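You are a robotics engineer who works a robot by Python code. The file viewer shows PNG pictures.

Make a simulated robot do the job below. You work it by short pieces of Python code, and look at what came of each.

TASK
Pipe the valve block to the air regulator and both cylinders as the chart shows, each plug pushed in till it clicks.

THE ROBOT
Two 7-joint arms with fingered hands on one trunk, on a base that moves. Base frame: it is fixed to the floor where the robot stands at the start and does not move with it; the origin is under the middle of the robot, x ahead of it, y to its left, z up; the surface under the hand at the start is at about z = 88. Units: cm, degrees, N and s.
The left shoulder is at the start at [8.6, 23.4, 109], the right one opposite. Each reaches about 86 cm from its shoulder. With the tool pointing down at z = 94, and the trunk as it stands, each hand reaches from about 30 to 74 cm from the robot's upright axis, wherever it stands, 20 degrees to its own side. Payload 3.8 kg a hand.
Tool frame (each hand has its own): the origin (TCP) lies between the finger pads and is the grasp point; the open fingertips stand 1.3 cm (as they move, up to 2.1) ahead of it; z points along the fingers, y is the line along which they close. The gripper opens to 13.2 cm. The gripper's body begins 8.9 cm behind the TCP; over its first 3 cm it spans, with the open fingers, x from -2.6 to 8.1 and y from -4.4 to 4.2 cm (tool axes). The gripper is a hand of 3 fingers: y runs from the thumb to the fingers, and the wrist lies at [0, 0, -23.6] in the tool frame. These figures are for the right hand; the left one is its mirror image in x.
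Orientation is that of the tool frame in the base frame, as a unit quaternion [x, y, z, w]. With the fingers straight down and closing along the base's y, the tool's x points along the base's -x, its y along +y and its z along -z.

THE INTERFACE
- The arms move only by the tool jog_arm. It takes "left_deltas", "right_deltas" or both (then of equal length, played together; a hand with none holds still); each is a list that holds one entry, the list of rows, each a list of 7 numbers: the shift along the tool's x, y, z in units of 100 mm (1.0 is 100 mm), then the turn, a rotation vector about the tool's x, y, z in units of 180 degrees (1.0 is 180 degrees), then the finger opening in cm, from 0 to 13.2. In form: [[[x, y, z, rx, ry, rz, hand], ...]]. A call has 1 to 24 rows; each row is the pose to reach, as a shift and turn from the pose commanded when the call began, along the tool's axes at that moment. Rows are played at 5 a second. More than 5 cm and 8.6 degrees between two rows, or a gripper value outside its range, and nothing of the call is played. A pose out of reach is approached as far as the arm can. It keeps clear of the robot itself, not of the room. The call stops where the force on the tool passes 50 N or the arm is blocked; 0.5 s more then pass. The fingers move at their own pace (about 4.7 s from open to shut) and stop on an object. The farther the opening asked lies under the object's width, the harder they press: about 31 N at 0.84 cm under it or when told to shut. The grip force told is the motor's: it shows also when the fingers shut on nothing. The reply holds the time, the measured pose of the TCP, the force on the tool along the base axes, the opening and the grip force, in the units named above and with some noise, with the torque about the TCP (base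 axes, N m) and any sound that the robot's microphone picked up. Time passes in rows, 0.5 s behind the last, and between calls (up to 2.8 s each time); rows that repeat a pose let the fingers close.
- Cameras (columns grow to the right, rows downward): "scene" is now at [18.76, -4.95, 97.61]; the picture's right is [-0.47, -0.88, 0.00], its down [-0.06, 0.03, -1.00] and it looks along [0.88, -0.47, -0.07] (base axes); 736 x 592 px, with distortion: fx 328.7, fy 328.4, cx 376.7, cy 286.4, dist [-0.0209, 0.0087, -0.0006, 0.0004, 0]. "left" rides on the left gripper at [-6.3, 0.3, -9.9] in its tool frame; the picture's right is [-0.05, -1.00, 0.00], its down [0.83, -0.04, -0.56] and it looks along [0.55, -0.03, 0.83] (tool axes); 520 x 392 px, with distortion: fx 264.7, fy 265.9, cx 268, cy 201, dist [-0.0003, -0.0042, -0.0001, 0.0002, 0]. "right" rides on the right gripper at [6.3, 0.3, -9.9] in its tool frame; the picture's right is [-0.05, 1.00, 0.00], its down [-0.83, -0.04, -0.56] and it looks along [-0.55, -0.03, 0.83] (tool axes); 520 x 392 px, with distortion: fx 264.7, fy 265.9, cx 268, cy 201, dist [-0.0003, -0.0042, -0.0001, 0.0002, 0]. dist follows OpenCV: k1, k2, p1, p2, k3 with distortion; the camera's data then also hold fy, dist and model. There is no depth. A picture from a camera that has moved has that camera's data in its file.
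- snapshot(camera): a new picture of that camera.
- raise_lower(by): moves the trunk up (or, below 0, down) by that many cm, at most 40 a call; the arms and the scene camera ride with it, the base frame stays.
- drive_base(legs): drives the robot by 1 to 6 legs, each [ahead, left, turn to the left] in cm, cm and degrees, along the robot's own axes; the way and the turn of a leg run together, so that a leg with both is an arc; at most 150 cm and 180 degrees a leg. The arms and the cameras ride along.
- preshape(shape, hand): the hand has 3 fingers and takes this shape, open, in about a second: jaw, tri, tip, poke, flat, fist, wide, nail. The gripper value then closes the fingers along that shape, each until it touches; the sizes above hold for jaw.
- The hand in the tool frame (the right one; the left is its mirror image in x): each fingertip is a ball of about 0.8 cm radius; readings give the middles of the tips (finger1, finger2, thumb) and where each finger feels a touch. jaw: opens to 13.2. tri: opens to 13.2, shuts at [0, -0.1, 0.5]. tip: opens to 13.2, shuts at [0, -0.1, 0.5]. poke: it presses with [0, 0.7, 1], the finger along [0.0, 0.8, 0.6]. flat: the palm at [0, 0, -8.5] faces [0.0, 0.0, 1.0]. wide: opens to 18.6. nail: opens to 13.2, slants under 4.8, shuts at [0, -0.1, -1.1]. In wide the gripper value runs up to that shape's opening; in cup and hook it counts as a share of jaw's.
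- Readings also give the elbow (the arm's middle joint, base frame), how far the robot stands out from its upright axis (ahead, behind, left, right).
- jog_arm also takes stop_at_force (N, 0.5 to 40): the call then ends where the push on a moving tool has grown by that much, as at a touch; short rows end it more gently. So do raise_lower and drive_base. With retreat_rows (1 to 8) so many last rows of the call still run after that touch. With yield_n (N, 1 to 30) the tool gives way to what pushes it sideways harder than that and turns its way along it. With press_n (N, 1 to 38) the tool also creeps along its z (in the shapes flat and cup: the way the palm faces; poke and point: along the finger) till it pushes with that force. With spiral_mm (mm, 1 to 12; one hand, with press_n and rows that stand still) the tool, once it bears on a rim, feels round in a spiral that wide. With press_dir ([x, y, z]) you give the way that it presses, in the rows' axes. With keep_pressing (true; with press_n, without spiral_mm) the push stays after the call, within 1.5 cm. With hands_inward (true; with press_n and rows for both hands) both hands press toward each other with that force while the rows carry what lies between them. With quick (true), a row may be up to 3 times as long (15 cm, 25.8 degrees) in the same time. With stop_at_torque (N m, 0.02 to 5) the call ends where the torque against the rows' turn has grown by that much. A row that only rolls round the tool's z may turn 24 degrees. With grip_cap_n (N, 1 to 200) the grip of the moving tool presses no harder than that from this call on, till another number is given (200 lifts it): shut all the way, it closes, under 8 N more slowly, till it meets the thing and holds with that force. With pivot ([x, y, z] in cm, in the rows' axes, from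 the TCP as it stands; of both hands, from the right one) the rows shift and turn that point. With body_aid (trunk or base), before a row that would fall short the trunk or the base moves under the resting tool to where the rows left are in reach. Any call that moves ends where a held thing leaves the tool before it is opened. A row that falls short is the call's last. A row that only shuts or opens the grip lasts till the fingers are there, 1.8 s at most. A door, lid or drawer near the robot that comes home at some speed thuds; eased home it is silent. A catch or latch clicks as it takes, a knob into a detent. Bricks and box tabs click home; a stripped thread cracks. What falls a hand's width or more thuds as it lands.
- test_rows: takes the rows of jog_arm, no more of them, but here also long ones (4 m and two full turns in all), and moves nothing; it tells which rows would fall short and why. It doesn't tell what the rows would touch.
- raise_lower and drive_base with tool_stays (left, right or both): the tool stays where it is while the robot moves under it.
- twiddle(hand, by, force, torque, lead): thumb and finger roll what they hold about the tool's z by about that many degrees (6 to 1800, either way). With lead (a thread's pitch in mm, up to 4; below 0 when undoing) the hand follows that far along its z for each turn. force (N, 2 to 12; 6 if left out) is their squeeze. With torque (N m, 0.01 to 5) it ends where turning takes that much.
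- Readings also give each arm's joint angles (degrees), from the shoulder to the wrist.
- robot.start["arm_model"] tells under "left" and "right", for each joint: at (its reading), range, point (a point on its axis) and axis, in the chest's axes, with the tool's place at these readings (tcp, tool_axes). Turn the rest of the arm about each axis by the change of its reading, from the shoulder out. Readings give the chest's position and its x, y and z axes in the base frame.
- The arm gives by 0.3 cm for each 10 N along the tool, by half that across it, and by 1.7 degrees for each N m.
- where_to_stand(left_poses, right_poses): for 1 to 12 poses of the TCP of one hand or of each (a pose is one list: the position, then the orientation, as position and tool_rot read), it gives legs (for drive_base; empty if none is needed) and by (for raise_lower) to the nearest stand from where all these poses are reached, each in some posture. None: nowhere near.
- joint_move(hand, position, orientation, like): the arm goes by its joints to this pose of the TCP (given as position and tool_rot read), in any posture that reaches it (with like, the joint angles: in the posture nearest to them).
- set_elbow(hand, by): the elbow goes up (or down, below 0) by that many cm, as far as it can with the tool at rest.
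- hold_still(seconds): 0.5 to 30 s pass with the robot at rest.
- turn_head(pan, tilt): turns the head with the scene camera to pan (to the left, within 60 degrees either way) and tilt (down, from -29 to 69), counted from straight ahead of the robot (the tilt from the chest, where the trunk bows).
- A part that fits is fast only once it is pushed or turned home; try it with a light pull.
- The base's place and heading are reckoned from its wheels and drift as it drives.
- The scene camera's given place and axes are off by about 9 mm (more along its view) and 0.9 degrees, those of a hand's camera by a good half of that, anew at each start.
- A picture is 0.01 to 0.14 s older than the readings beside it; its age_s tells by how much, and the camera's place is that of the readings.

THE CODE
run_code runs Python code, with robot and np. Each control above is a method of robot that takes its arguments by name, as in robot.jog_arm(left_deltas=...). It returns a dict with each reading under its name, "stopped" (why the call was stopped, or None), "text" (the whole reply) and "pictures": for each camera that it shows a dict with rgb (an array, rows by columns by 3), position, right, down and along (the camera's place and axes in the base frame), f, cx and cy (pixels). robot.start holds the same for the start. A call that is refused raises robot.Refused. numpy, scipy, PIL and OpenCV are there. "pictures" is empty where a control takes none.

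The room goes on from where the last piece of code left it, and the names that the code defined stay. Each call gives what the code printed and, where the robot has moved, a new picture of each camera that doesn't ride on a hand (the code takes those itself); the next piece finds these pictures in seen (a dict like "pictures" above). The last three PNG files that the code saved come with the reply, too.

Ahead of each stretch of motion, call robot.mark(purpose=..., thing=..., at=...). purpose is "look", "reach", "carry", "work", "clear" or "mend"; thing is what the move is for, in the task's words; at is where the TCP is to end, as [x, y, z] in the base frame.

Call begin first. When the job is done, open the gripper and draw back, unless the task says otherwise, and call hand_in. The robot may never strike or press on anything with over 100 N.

Request:
begin()

```text
The code runs in /workdir/runs/start0.
time: 0.0
left_position: [60.81, 10.53, 98.59]
left_tool_rot: [0.0, 1.0, 0.0, 0.0]
left_wrist_force: [1.0, -0.1, 0.0]
left_moment: [-0.01, -0.02, 0.01]
left_finger_gap: 13.17
left_grasp_force: 0.1
left_shape: jaw
left_fingertips: [[-1.17, 7.42, 0.52], [1.19, 7.39, 0.42], [-0.01, -7.45, 0.41]]
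left_joint angles: [117.5, 43.1, -60.9, 65.6, -89.9, 106.9, -40.7]
left_elbow: [40.07, 30.36, 113.78]
right_position: [44.7, -35.29, 98.74]
right_tool_rot: [0.0, 1.0, -0.001, 0.0]
right_wrist_force: [0.9, -0.6, -0.7]
right_moment: [0.0, 0.01, -0.01]
right_finger_gap: 13.21
right_grasp_force: 0.0
right_shape: jaw
right_fingertips: [[1.21, 7.4, 0.49], [-1.18, 7.33, 0.48], [0.01, -7.53, 0.38]]
right_joint angles: [8.1, 138.5, 15.1, 103.7, -47.2, 72.7, 113.8]
right_elbow: [17.39, -44.83, 129.38]
trunk travel left (down, up): [-38.1, 10.0]
robot x, y, heading: [-0.25, -0.28, -0.0]
stands out: [69.5, 28.0, 37.7, 52.8]
chest position: [3.92, -0.0, 108.09]
chest axes: [[0.8982, 0.0, -0.4396], [0.0, 1.0, 0.0], [0.4396, 0.0, 0.8982]]
head pan, tilt: [-28.3, 4.2]
at 0 s; pictures: scene
```

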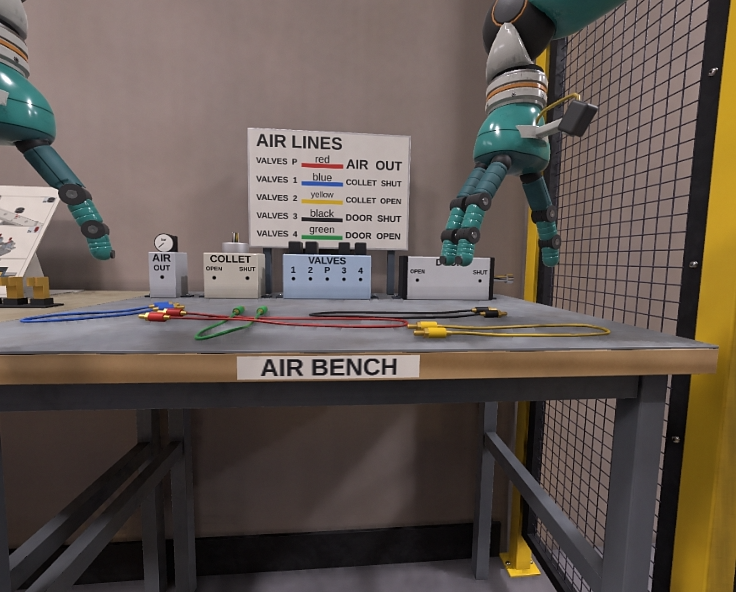

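```python
import numpy as np, cv2, os, json
from PIL import Image
print(robot.start.keys())
print(json.dumps(robot.start['arm_model'],default=str))
P={}
for c in ['scene','left','right']:
    r=robot.snapshot(camera=c)
    p=r['pictures'][c]; P[c]=p
    print(c,{k:v for k,v in p.items() if k!='rgb'})
    Image.fromarray(p['rgb']).resize((p['rgb'].shape[1]*2,p['rgb'].shape[0]*2),Image.LANCZOS).save(c+'0.png')
print(r['text'])
```

```text
dict_keys(['stopped', 'text', 'time', 'left_position', 'left_tool_rot', 'left_wrist_force', 'left_moment', 'left_finger_gap', 'left_grasp_force', 'left_shape', 'left_fingertips', 'left_joint angles', 'left_elbow', 'right_position', 'right_tool_rot', 'right_wrist_force', 'right_moment', 'right_finger_gap', 'right_grasp_force', 'right_shape', 'right_fingertips', 'right_joint angles', 'right_elbow', 'trunk travel left (down, up)', 'robot x, y, heading', 'stands out', 'chest position', 'chest axes', 'head pan, tilt', 'pictures', 'arm_model'])
{"left": {"at": [117.53, 43.13, -60.91, 65.56, -89.85, 106.88, -40.74], "range": [[-66.0, 170.0], [-23.0, 147.0], [-147.0, 147.0], [2.0, 144.0], [-164.0, 164.0], [-115.0, 115.0], [-172.0, 172.0]], "point": [[2.0, 17.39, 0.0], [3.81, 23.41, 2.85], [11.52, 26.26, 7.94], [29.86, 30.17, 20.85], [36.0, 25.2, 26.93], [44.78, 10.53, 37.76], [47.19, 10.53, 32.82]], "axis": [[0.0, -0.9553, -0.2955], [-0.4622, -0.2621, 0.8472], [-0.7975, -0.295, -0.5263], [0.5924, -0.2177, -0.7756], [-0.4339, 0.725, -0.5349], [0.6803, 0.6529, 0.333], [-0.4392, -0.0005, 0.8984]], "slides": [false, false, false, false, false, false, false], "tcp": [55.16, 10.54, 16.53], "tool_axes": [[-0.8984, -0.0003, -0.4392], [-0.0005, 1.0, 0.0004], [0.4392, 0.0005, -0.8984]]}, "right": {"at": [8.15, 138.49, 15.13, 103.65, -47.2, 72.71, 113.78],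 "range": [[-66.0, 170.0], [-23.0, 147.0], [-147.0, 147.0], [2.0, 144.0], [-164.0, 164.0], [-115.0, 115.0], [-172.0, 172.0]], "point": [[2.0, -17.39, 0.0], [2.29, -24.29, 0.02], [1.58, -30.71, 7.21], [2.65, -45.01, 24.89], [11.8, -43.08, 28.36], [30.32, -35.28, 30.74], [32.74, -35.28, 25.8]], "axis": [[0.0, -0.9553, 0.2955], [-0.9899, -0.0419, -0.1354], [-0.0736, -0.6643, 0.7438], [-0.3753, 0.7094, 0.5965], [0.9152, 0.3854, 0.1175], [-0.3625, 0.915, -0.1773], [0.4399, 0.0002, -0.898]], "slides": [false, false, false, false, false, false, false], "tcp": [40.72, -35.28, 9.51], "tool_axes": [[-0.898, -0.0004, -0.4399], [-0.0005, 1.0, 0.0], [0.4399, 0.0002, -0.898]]}}
scene {'position': array([18.76, -4.95, 97.61]), 'right': array([-0.4745, -0.8802,  0.    ]), 'down': array([-0.0637,  0.0343, -0.9974]), 'along': array([ 0.8779, -0.4733, -0.0724]), 'f': 328.7, 'cx': 376.7, 'cy': 286.4, 'fy': 328.4, 'dist': array([-0.0209,  0.0087, -0.0006,  0.0004,  0.    ]), 'model': 'radial', 'age_s': 0.05}
left {'position': array([ 66.91,  10.89, 108.62]), 'right': array([ 5.180e-02, -9.986e-01, -7.000e-04]), 'down': array([-0.8305, -0.0435,  0.5553]), 'along': array([-0.5545, -0.0283, -0.8316]), 'f': 264.7, 'cx': 268.0, 'cy': 201.0, 'fy': 265.9, 'dist': array([-0.0003, -0.0042, -0.0001,  0.0002,  0.    ]), 'model': 'radial', 'age_s': 0.054}
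right {'position': array([ 38.44, -34.9 , 108.75]), 'right': array([5.130e-02, 9.987e-01, 4.000e-04]), 'down': array([ 0.83  , -0.0428,  0.5561]), 'along': array([ 0.5554, -0.0283, -0.8311]), 'f': 264.7, 'cx': 268.0, 'cy': 201.0, 'fy': 265.9, 'dist': array([-0.0003, -0.0042, -0.0001,  0.0002,  0.    ]), 'model': 'radial', 'age_s': 0.023}
taken
at 0 s; pictures: scene0.png, left0.png, right0.png
```

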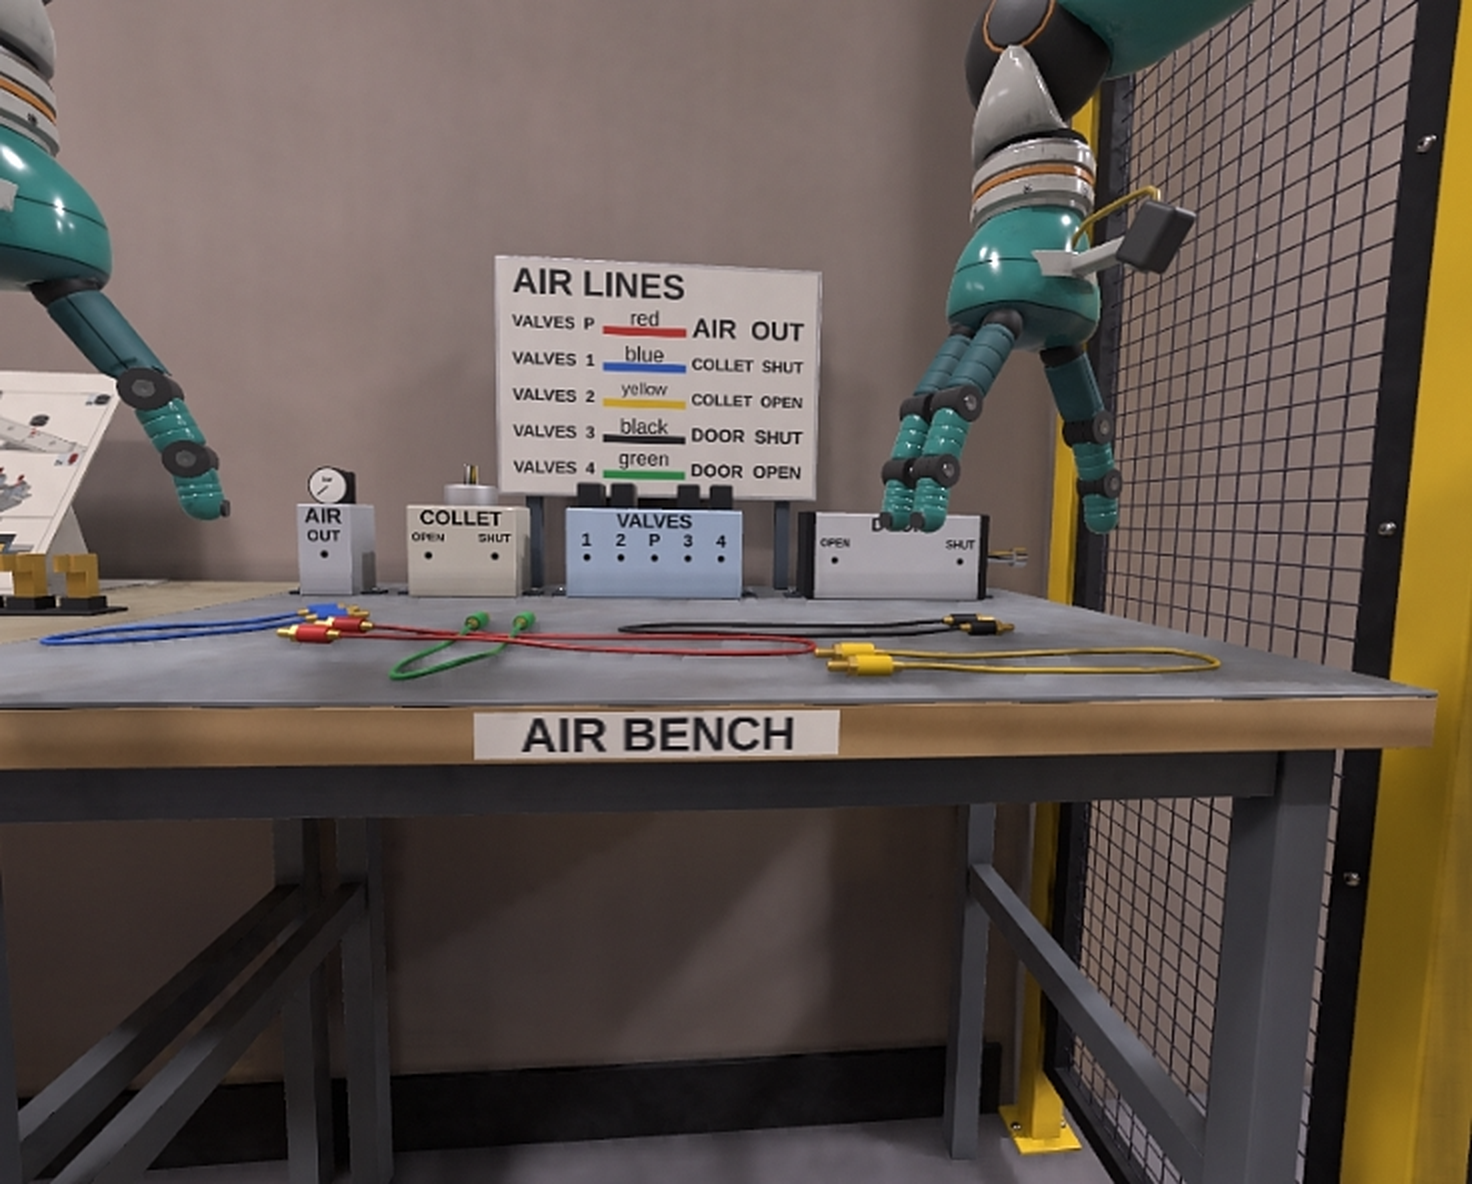

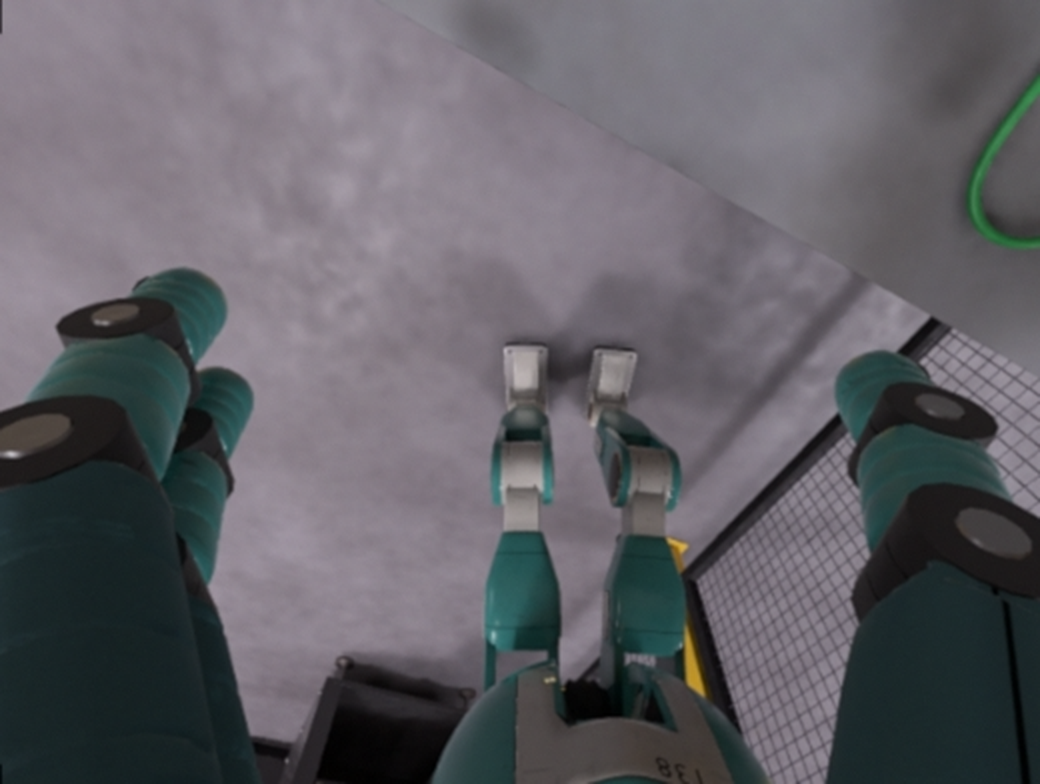

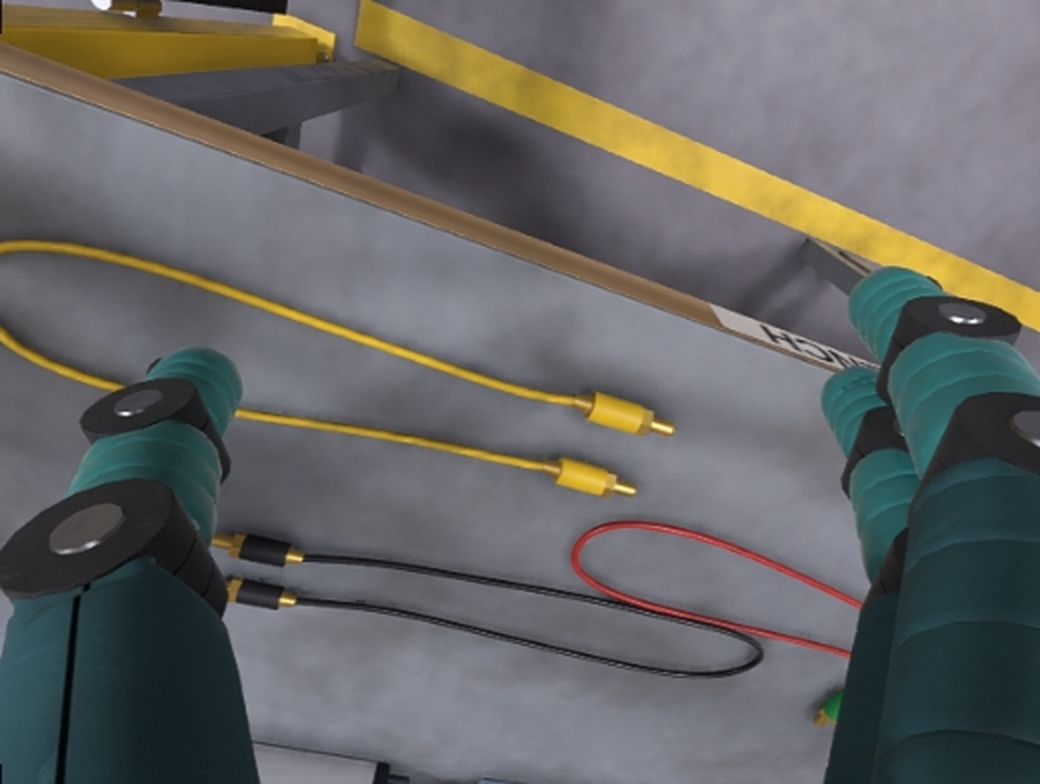

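```python
from scipy.spatial.transform import Rotation as Rot
np.set_printoptions(precision=2,suppress=True,linewidth=160)
def ray(p,u,v):
    K=np.array([[p['f'],0,p['cx']],[0,p['fy'],p['cy']],[0,0,1.]])
    x,y=cv2.undistortPoints(np.array([[[u,v]]],float),K,np.array(p['dist'],float))[0,0]
    d=np.array(p['right'])*x+np.array(p['down'])*y+np.array(p['along'])
    return np.array(p['position'],float),d/np.linalg.norm(d)
def onz(p,u,v,z):
    o,d=ray(p,u,v); return o+d*(z-o[2])/d[2]
def proj(p,X):
    X=np.atleast_2d(np.array(X,float))-p['position']
    Rm=np.array([p['right'],p['down'],p['along']])
    K=np.array([[p['f'],0,p['cx']],[0,p['fy'],p['cy']],[0,0,1.]])
    return cv2.projectPoints((X@Rm.T).reshape(-1,1,3),np.zeros(3),np.zeros(3),K,np.array(p['dist'],float))[0].reshape(-1,2)
def tri(obs):
    A=np.zeros((3,3));b=np.zeros(3);rs=[]
    for p,u,v in obs:
        o,d=ray(p,u,v);M=np.eye(3)-np.outer(d,d);A+=M;b+=M@o;rs.append((o,d))
    X=np.linalg.solve(A,b)
    return X,[round(float(np.linalg.norm(np.cross(X-o,d))),2) for o,d in rs]
def crop(p,x0,y0,x1,y1,s,name,grid=20):
    im=p['rgb'] if isinstance(p,dict) else p
    c=cv2.resize(np.ascontiguousarray(im[y0:y1,x0:x1]),None,fx=s,fy=s,interpolation=cv2.INTER_CUBIC)
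    if grid:
        for x in range((x0+grid-1)//grid*grid,x1,grid):
            X=int((x-x0+.5)*s);cv2.line(c,(X,0),(X,8),(255,255,0),1);cv2.putText(c,str(x),(X-12,20),0,.4,(255,255,0),1)
        for y in range((y0+grid-1)//grid*grid,y1,grid):
            Y=int((y-y0+.5)*s);cv2.line(c,(0,Y),(8,Y),(255,255,0),1);cv2.putText(c,str(y),(10,Y+4),0,.4,(255,255,0),1)
    Image.fromarray(c).save(name)
def snapavg(c,n=4):
    ps=[robot.snapshot(camera=c)['pictures'][c] for i in range(n)]
    p=dict(ps[-1]);p['rgb']=np.clip(np.mean([q['rgb'].astype(float) for q in ps],0)+.5,0,255).astype(np.uint8)
    for k in ['position','right','down','along']: p[k]=np.mean([q[k] for q in ps],0)
    return p
S0=snapavg('scene',6);R0=snapavg('right',4)
crop(S0,0,220,280,360,5,'a.png');crop(S0,270,220,630,360,4,'b.png')
print('tri yellow near',tri([(S0,436,332),(R0,308,206)]))
print('tri yellow far',tri([(S0,428,325.5),(R0,291,238.5)]))
print('black',tri([(S0,491,313.5),(R0,132,275)]))
for u,v in [(0,352),(300,351),(718,346)]: print(onz(S0,u,v,88))
for u,v in [(0,34),(200,107),(355,162)]: print(onz(R0,u,v,88))
for u,v in [(150,298),(204,298),(283,298),(371,299),(405,299),(493,299)]: print(onz(S0,u,v,88))
```

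```text
tri yellow near (array([ 52.6 , -31.96,  88.55]), [0.09, 0.09])
tri yellow far (array([ 56.43, -33.56,  88.63]), [0.1, 0.1])
black (array([ 61.34, -51.66,  88.31]), [0.06, 0.06])
[68.22 14.49 88.  ]
[ 53.63 -14.26  88.  ]
[ 32.55 -57.13  88.  ]
[ 38.03 -52.82  88.  ]
[ 43.46 -40.35  88.  ]
[ 48.68 -27.94  88.  ]
[125.83   7.52  88.  ]
[118.99  -5.56  88.  ]
[108.95 -24.63  88.  ]
[ 95.49 -44.61  88.  ]
[ 91.23 -52.51  88.  ]
[ 80.08 -72.94  88.  ]
at 0 s; pictures: a.png, b.png
```

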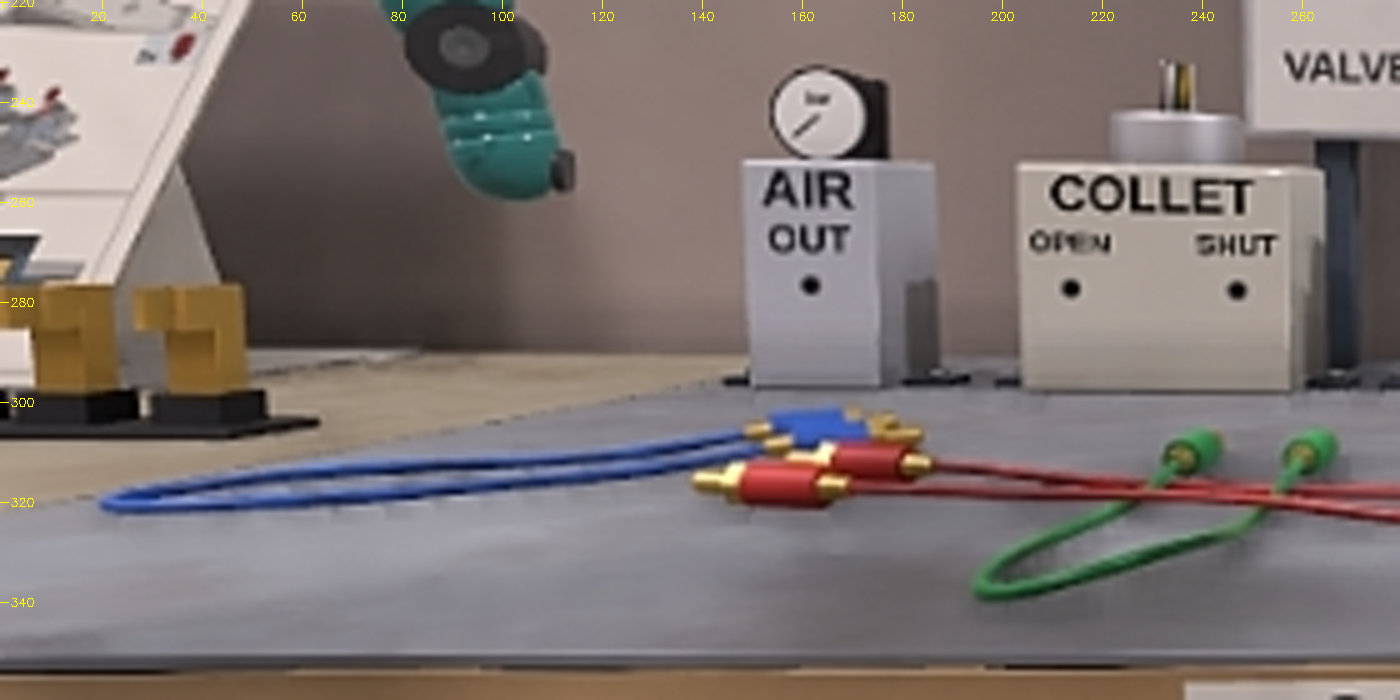

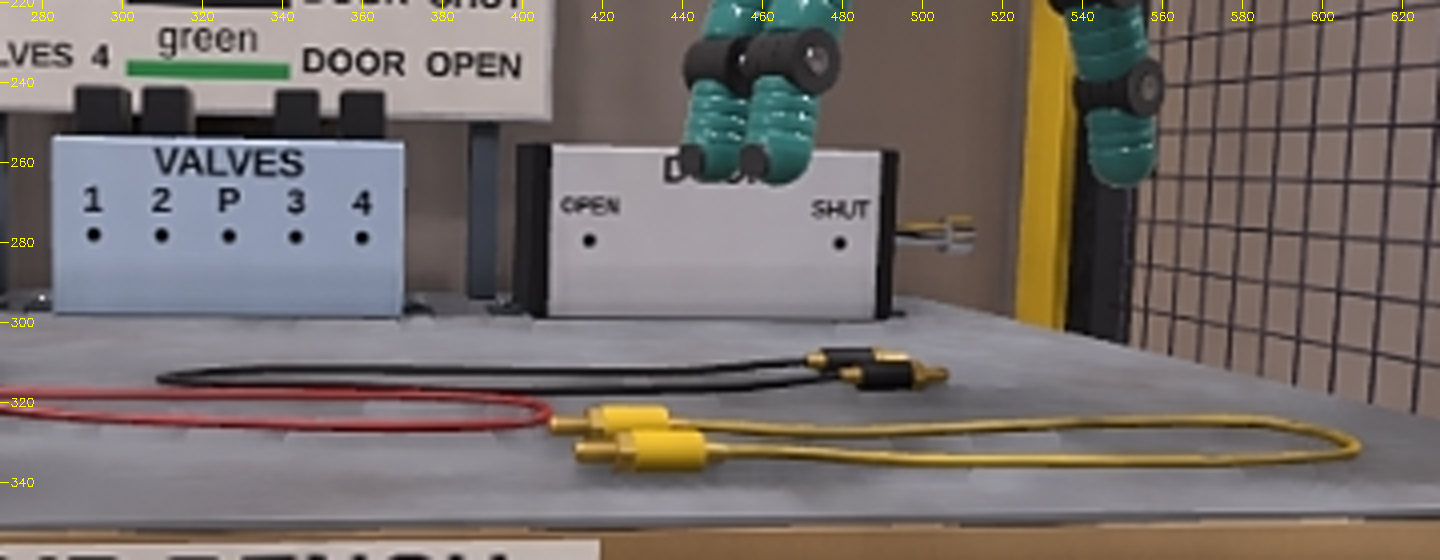

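```python
crop(R0,255,180,355,260,12,'a.png',10);crop(S0,130,290,300,350,8,'b.png',10);crop(R0,90,250,250,392,7,'c.png',10)
```

```text
at 0 s; pictures: a.png, b.png, c.png
```

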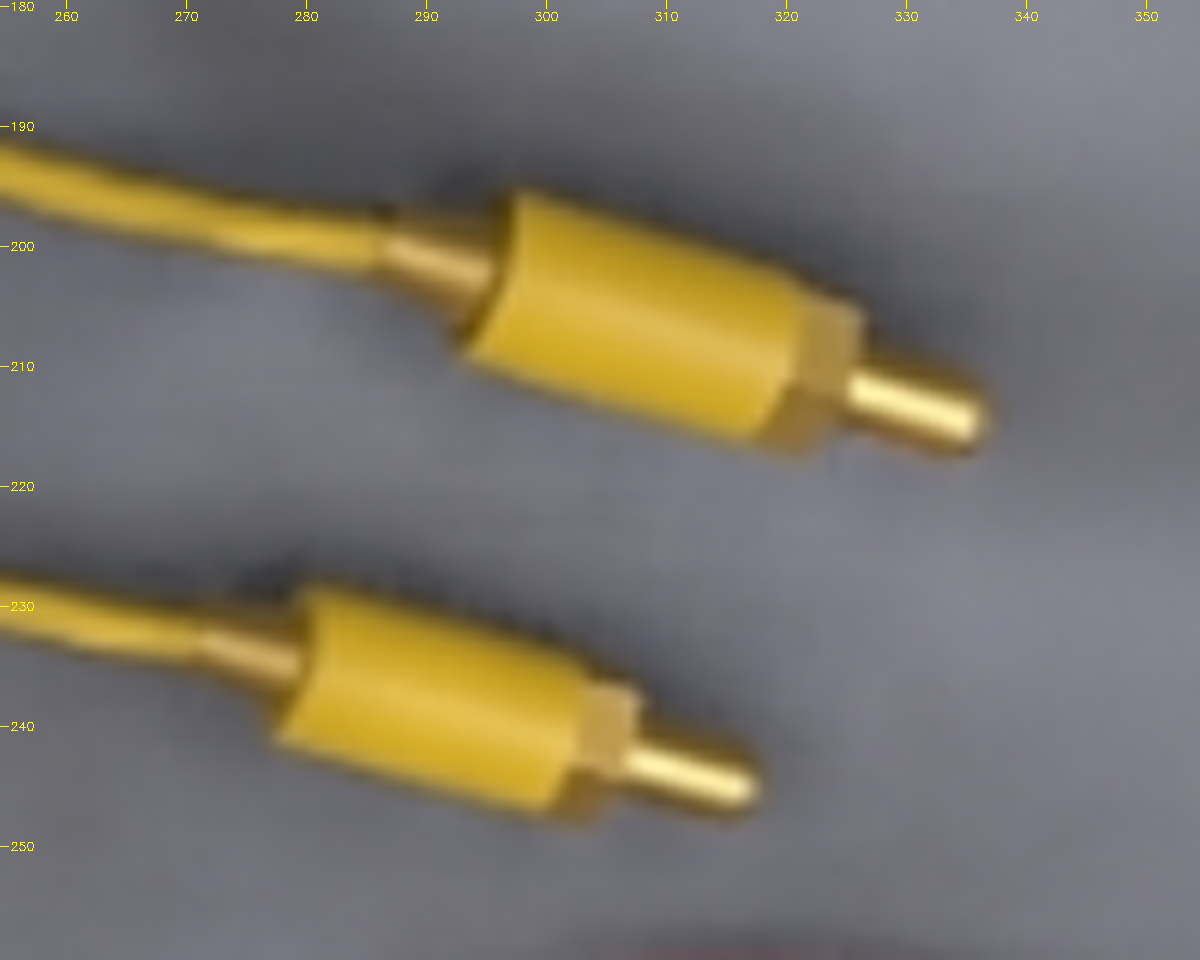

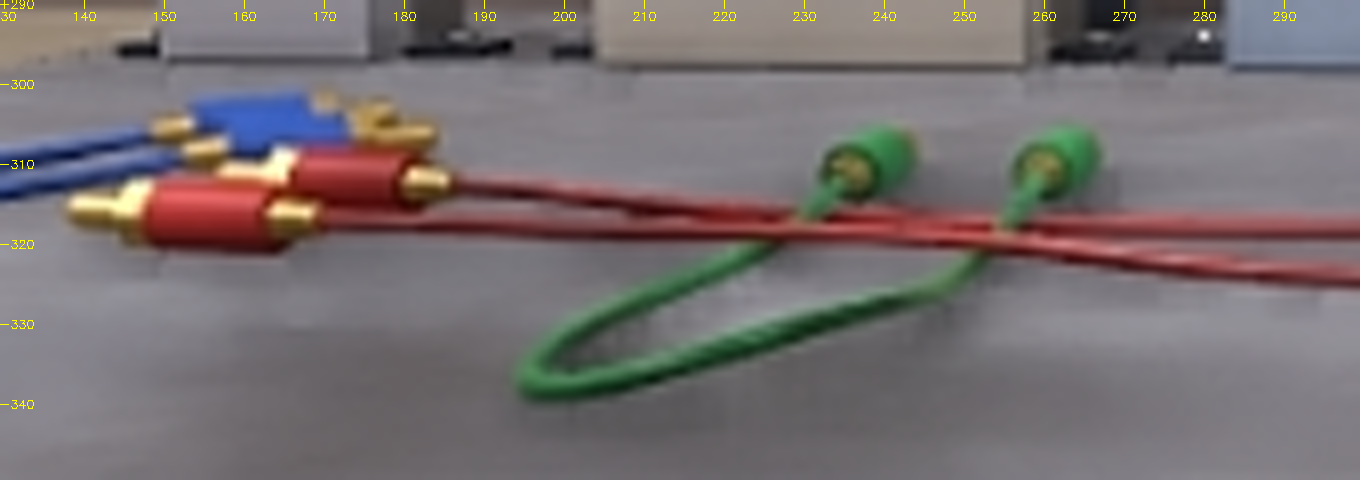

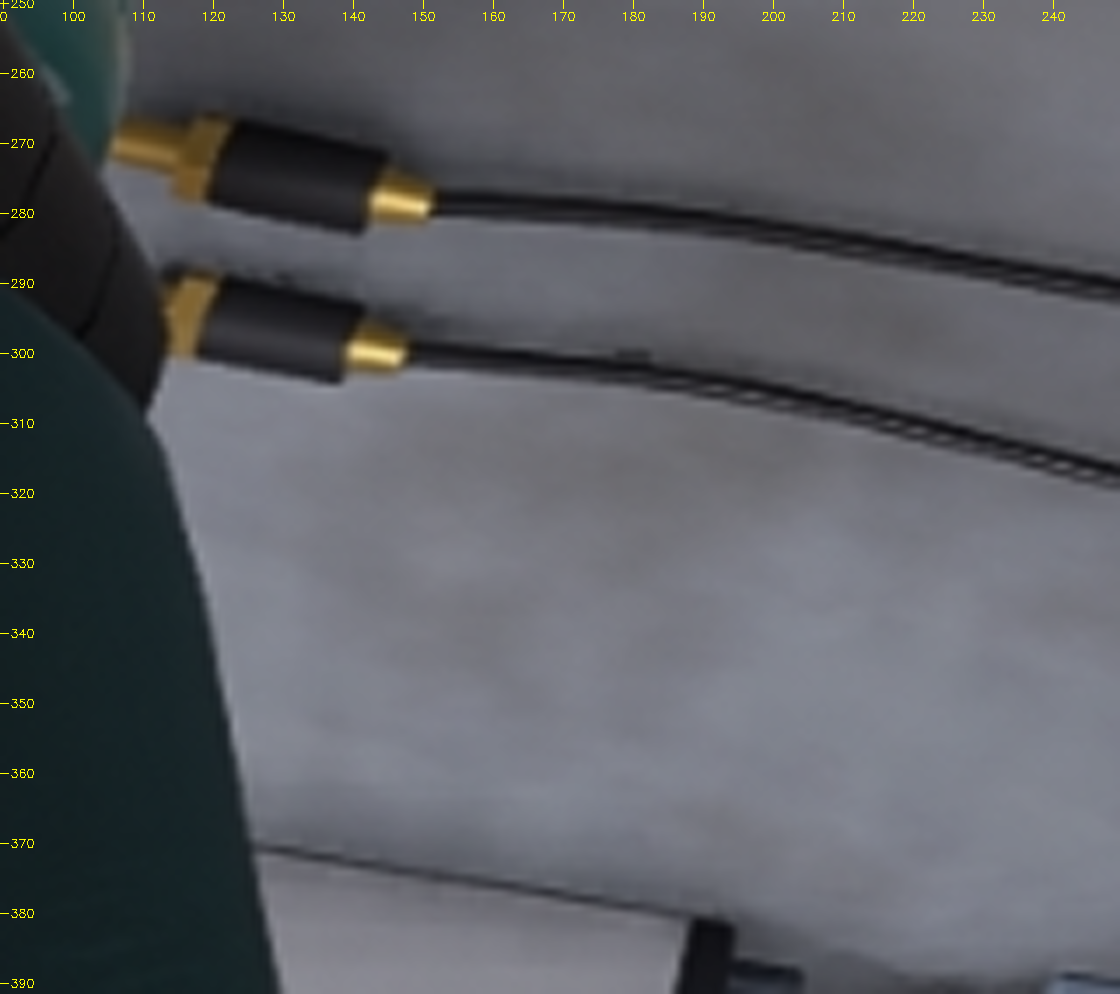

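```python
th=np.radians(-23.2)
def B(X):
    X=np.array(X,float);c,s=np.cos(th),np.sin(th);return np.stack([c*X[...,0]+s*X[...,1],-s*X[...,0]+c*X[...,1],X[...,2]],-1)
def W(X):
    X=np.array(X,float);c,s=np.cos(th),np.sin(th);return np.stack([c*X[...,0]-s*X[...,1],s*X[...,0]+c*X[...,1],X[...,2]],-1)
for u,v in [(126,370),(188,380.3),(194,381),(240,389),(0,34),(200,107),(355,162)]: print((u,v),B(onz(R0,u,v,87.9)))
print('post',B(onz(S0,521,570,0)), B(onz(R0,160,20,0)))
print('fence L cam',B(onz(P['left'],340,275,0)),B(onz(P['left'],345,289,15)),B(onz(P['left'],468,160,15)))
ports_px={'AIR':(161.6,276.6),'CO':(213.7,277.2),'CS':(247,277.6),'1':(293,278.2),'2':(310,278.3),'P':(326.8,278.6),'3':(343.5,278.8),'4':(360.1,279),'DO':(416.9,279.6),'DS':(479.4,280.4)}
def onu(p,u,v,U):
    o,d=ray(p,u,v);o=B(o);d=B(d);return o+d*(U-o[0])/d[0]
for k,(u,v) in ports_px.items(): print(k,onu(S0,u,v,100))
AM=robot.start['arm_model']
def fk(hand,q,full=False):
    m=AM[hand];Rm=np.eye(3);t=np.zeros(3);pts=[];axs=[]
    for i in range(7):
        a=np.array(m['axis'][i]);a=a/np.linalg.norm(a);p=np.array(m['point'][i])
        pts.append(Rm@p+t);axs.append(Rm@a)
        Ri=Rot.from_rotvec(a*np.radians(q[i]-m['at'][i])).as_matrix()
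        t=Rm@(p-Ri@p)+t;Rm=Rm@Ri
    tcp=Rm@np.array(m['tcp'])+t;Rt=Rm@np.array(m['tool_axes']).T
    return (tcp,Rt,np.array(pts),np.array(axs)) if full else (tcp,Rt)
st=robot.start
C=np.array(st['chest axes']).T;c0=np.array(st['chest position'])
for h in ['left','right']:
    t,Rt,pts,_=fk(h,st[h+'_joint angles'],True);print(C@t+c0,C@Rt,(C@pts.T).T+c0,sep='\n')
```

```text
(126, 370) [101.75 -22.56  87.9 ]
(188, 380.3) [101.86 -12.22  87.9 ]
(194, 381) [101.76 -11.19  87.9 ]
(240, 389) [102.02  -2.78  87.9 ]
(0, 34) [ 55.8  -33.64  87.9 ]
(200, 107) [ 55.87 -19.98  87.9 ]
(355, 162) [55.79 -6.45 87.9 ]
post [111.14 -51.47   0.  ] [ 60.89 -51.7    0.  ]
fence L cam [-36.82 -58.38  -0.  ] [-31.97 -54.23  15.  ] [ 52.14 -52.03  15.  ]
AIR [100.    46.35  94.34]
CO [100.    34.48  94.15]
CS [100.    26.75  94.03]
1 [100.    15.91  93.84]
2 [100.    11.85  93.8 ]
P [100.     7.8   93.71]
3 [100.     3.75  93.64]
4 [100.    -0.31  93.57]
DO [100.   -14.5   93.36]
DS [100.   -30.68  93.08]
[60.72 10.53 98.66]
[[-1. -0. -0.]
 [-0.  1.  0.]
 [ 0.  0. -1.]]
[[  5.72  17.39 107.21]
 [  8.6   23.41 108.97]
 [ 17.76  26.26 110.15]
 [ 39.91  30.16 113.67]
 [ 48.09  25.18 116.43]
 [ 60.73  10.5  122.29]
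 [ 60.72  10.5  116.79]]
[ 44.64 -35.29  98.67]
[[-1. -0. -0.]
 [-0.  1. -0.]
 [ 0. -0. -1.]]
[[  5.72 -17.39 107.21]
 [  5.98 -24.29 107.1 ]
 [  8.51 -30.71 113.87]
 [ 17.25 -45.01 129.28]
 [ 27.   -43.08 128.35]
 [ 44.67 -35.28 122.31]
 [ 44.66 -35.28 116.81]]
at 0 s; pictures: none, as the robot has not moved
```

```python
robot.mark(purpose="reach",thing="air bench: stand up to working height over the hoses",at=[44.7,-35.3,108.7])
r=robot.raise_lower(by=10)
print(r['text'])
S1=snapavg('scene',6);R1=snapavg('right',4);L1=snapavg('left',4)
print({k:v for k,v in S1.items() if k!='rgb'})
crop(R1,0,0,520,392,2,'a.png',0);crop(L1,0,0,520,392,2,'b.png',0)
```

```text
time: 1.8
left_position: [60.86, 10.61, 108.3]
left_tool_rot: [0.0, 1.0, -0.001, -0.002]
left_wrist_force: [0.0, 0.5, -0.1]
left_moment: [-0.02, 0.02, 0.02]
left_finger_gap: 13.17
left_grasp_force: 0.1
left_shape: jaw
left_fingertips: [[-1.17, 7.42, 0.52], [1.19, 7.39, 0.42], [-0.01, -7.45, 0.41]]
left_joint angles: [105.3, 26.1, -70.6, 34.0, -86.9, 100.7, -59.5]
left_elbow: [34.0, 22.96, 126.63]
right_position: [44.74, -35.28, 108.45]
right_tool_rot: [-0.001, 1.0, -0.001, -0.001]
right_wrist_force: [-0.2, -0.1, -0.4]
right_moment: [-0.02, -0.01, 0.0]
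right_finger_gap: 13.21
right_grasp_force: 0.0
right_shape: jaw
right_fingertips: [[1.21, 7.4, 0.49], [-1.18, 7.33, 0.48], [0.01, -7.53, 0.38]]
right_joint angles: [-36.6, 146.9, 35.5, 87.2, -44.1, 72.4, 107.4]
right_elbow: [16.49, -41.94, 139.38]
trunk travel left (down, up): [-48.1, 0.0]
robot x, y, heading: [-0.24, -0.28, -0.0]
stands out: [69.6, 28.0, 31.2, 49.5]
chest position: [-1.82, -0.02, 118.51]
chest axes: [[0.993, 0.0, -0.1177], [0.0, 1.0, -0.0001], [0.1177, 0.0001, 0.993]]
head pan, tilt: [-28.3, 4.2]
{'position': array([ 20.12,  -4.94, 111.02]), 'right': array([-0.47, -0.88,  0.  ]), 'down': array([-0.06,  0.03, -1.  ]), 'along': array([ 0.88, -0.47, -0.07]), 'f': 328.7, 'cx': 376.7, 'cy': 286.4, 'fy': 328.4, 'dist': array([-0.02,  0.01, -0.  ,  0.  ,  0.  ]), 'model': 'radial', 'age_s': 0.023}
at 2 s; pictures: scene, a.png, b.png
```

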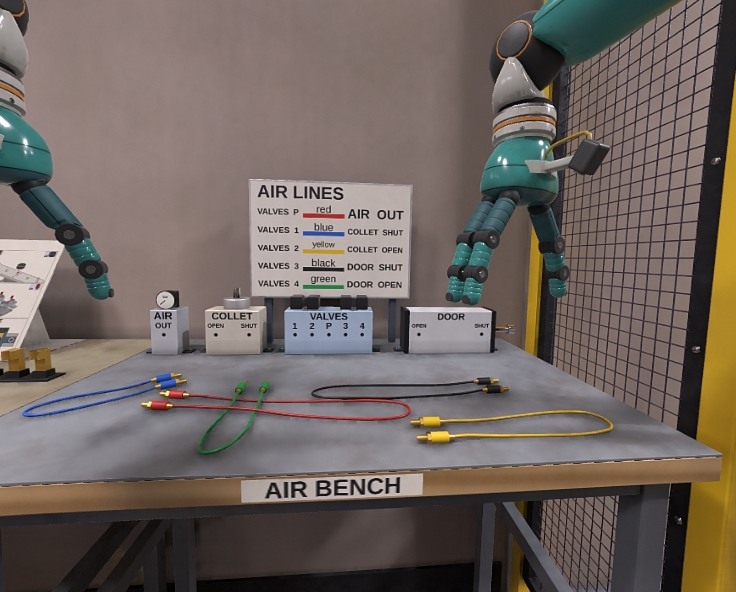

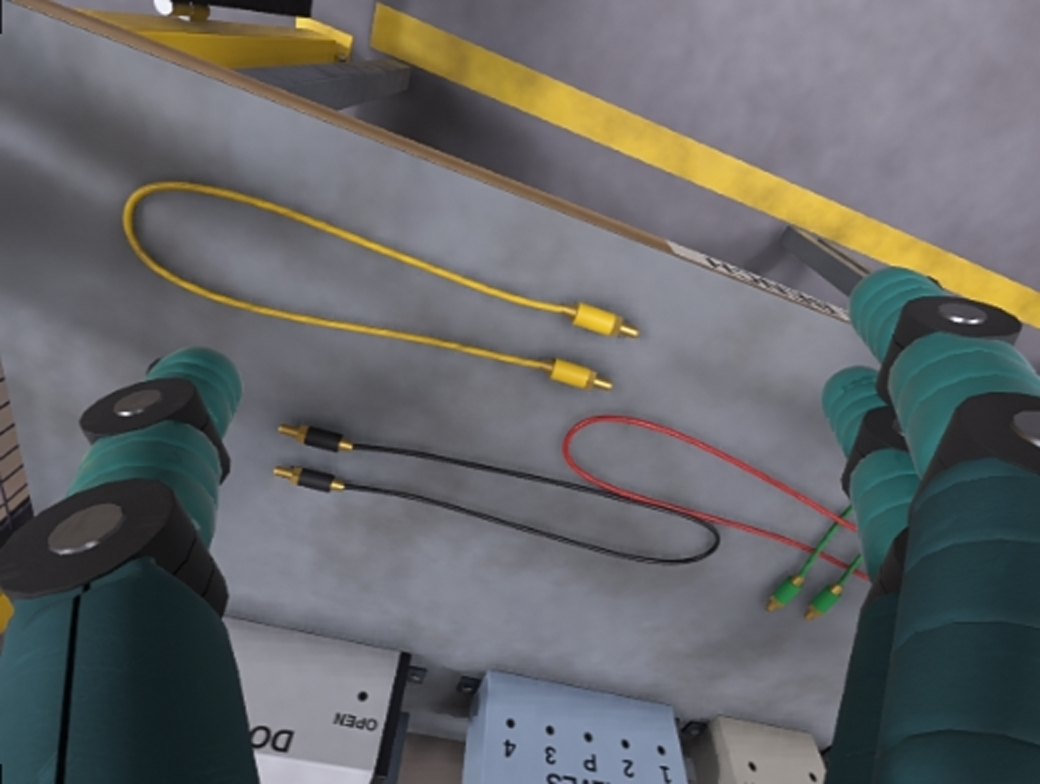

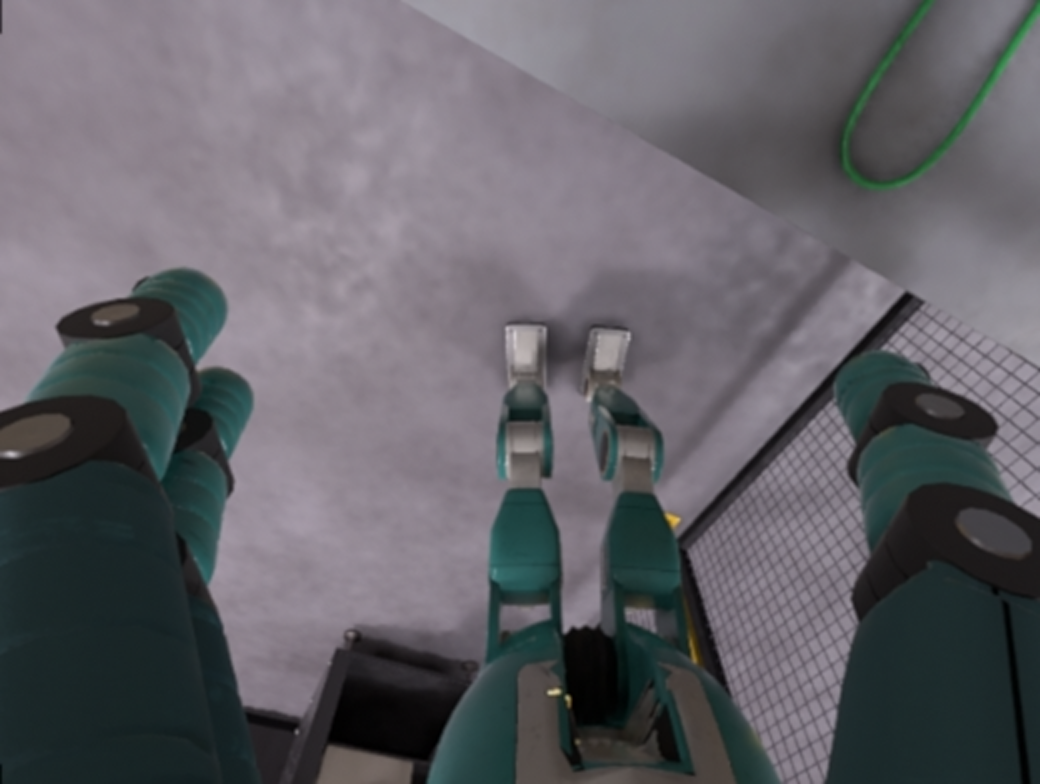

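```python
crop(S1,10,280,300,470,5,'a.png',20);crop(S1,280,280,630,470,4,'b.png',20)
hoses={'blue':[(154,380),(100,392),(50,401),(25,412),(30,416),(60,411),(110,399),(158,388)],
'red':[(186,396),(240,401),(320,402),(390,400),(410,408),(400,417),(360,419),(300,416),(240,409),(170,405)],
'green':[(238,393),(225,415),(205,435),(199,450),(210,452),(235,441),(255,415),(262,394)],
'black':[(475,381),(420,385),(350,386),(315,390),(313,395),(340,397),(420,396),(483,391)],
'yellow':[(443,422),(500,419),(570,411),(600,415),(612,428),(595,433),(520,435),(452,436)]}
for k,v in hoses.items():
    X=np.array([B(onz(S1,a,b,88.2)) for a,b in v]);print(k,np.linalg.norm(np.diff(X,axis=0),axis=1).sum(),X[:,:2].round(0).tolist())
for n,(u,v) in dict(y1=(297,160),y2=(285.5,187),k1=(161,219),k2=(158.5,240),g1=(393,296),g2=(413,300)).items(): print(n,B(onz(R1,u,v,88.6)))
print(tri([(R0,308,205.5),(R1,297,160)]),tri([(R0,131.5,274.5),(R1,161,219)]))
def toolR(hand,yaw,tilt,cam='A',roll=0):
    # plug axis a (bench yaw), tool z leans forward by tilt; camera behind (A) or ahead (B). Base frame result
    y=np.radians(yaw)+th;t=np.radians(tilt)
    a=np.array([np.cos(y),np.sin(y),0]);up=np.array([0,0,1.])
    z=a*np.sin(t)-up*np.cos(t);fw=a*np.cos(t)+up*np.sin(t)
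    s=(-1 if cam=='A' else 1)*(1 if hand=='right' else -1)
    x=s*fw;Rm=np.array([x,np.cross(z,x),z]).T
    return Rot.from_rotvec(a*np.radians(roll)).as_matrix()@Rm
def pose(p,Rm): return [float(x) for x in list(p)+list(Rot.from_matrix(Rm).as_quat())]
for U in [100,106,112,120]:
    r=robot.where_to_stand(left_poses=[pose(W([U,47,93]),toolR('left',0,35)),pose(W([U,16,93]),toolR('left',0,35))],right_poses=[pose(W([U,-31,93]),toolR('right',0,35)),pose(W([U,12,93]),toolR('right',0,35))])
    print(U,r['text'])
```

```text
blue 37.18126163078597 [[86.0, 41.0], [80.0, 47.0], [77.0, 52.0], [73.0, 53.0], [71.0, 51.0], [73.0, 48.0], [77.0, 43.0], [81.0, 38.0]]
red 79.72103845981474 [[77.0, 31.0], [75.0, 21.0], [73.0, 8.0], [73.0, -4.0], [70.0, -6.0], [67.0, -4.0], [67.0, 2.0], [68.0, 11.0], [71.0, 20.0], [74.0, 32.0]]
green 37.87775352517018 [[78.0, 23.0], [70.0, 22.0], [64.0, 22.0], [60.0, 22.0], [60.0, 20.0], [62.0, 18.0], [69.0, 17.0], [77.0, 18.0]]
black 62.8369278295591 [[80.0, -21.0], [79.0, -10.0], [80.0, 3.0], [78.0, 9.0], [76.0, 9.0], [75.0, 5.0], [74.0, -9.0], [75.0, -20.0]]
yellow 51.34973730020644 [[65.0, -10.0], [65.0, -19.0], [66.0, -31.0], [65.0, -34.0], [61.0, -33.0], [60.0, -30.0], [60.0, -19.0], [61.0, -10.0]]
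y1 [61.16 -8.76 88.6 ]
y2 [65.19 -8.62 88.6 ]
k1 [ 76.2  -23.17  88.6 ]
k2 [ 80.34 -22.98  88.6 ]
g1 [79.24 17.84 88.6 ]
g2 [78.95 21.9  88.6 ]
(array([ 52.95, -31.97,  88.14]), [0.13, 0.13]) (array([ 60.67, -51.16,  88.91]), [0.02, 0.02])
100 legs: [[37.5, -7.5, 0.0], [0.0, 0.0, -15.0]]
by: -10.0
106 legs: [[45.0, -15.0, 0.0], [0.0, 0.0, -15.0]]
by: 0.0
112 legs: [[45.0, -15.0, 0.0], [0.0, 0.0, -15.0]]
by: 0.0
120 legs: None
by: None
at 2 s; pictures: scene, a.png, b.png
```

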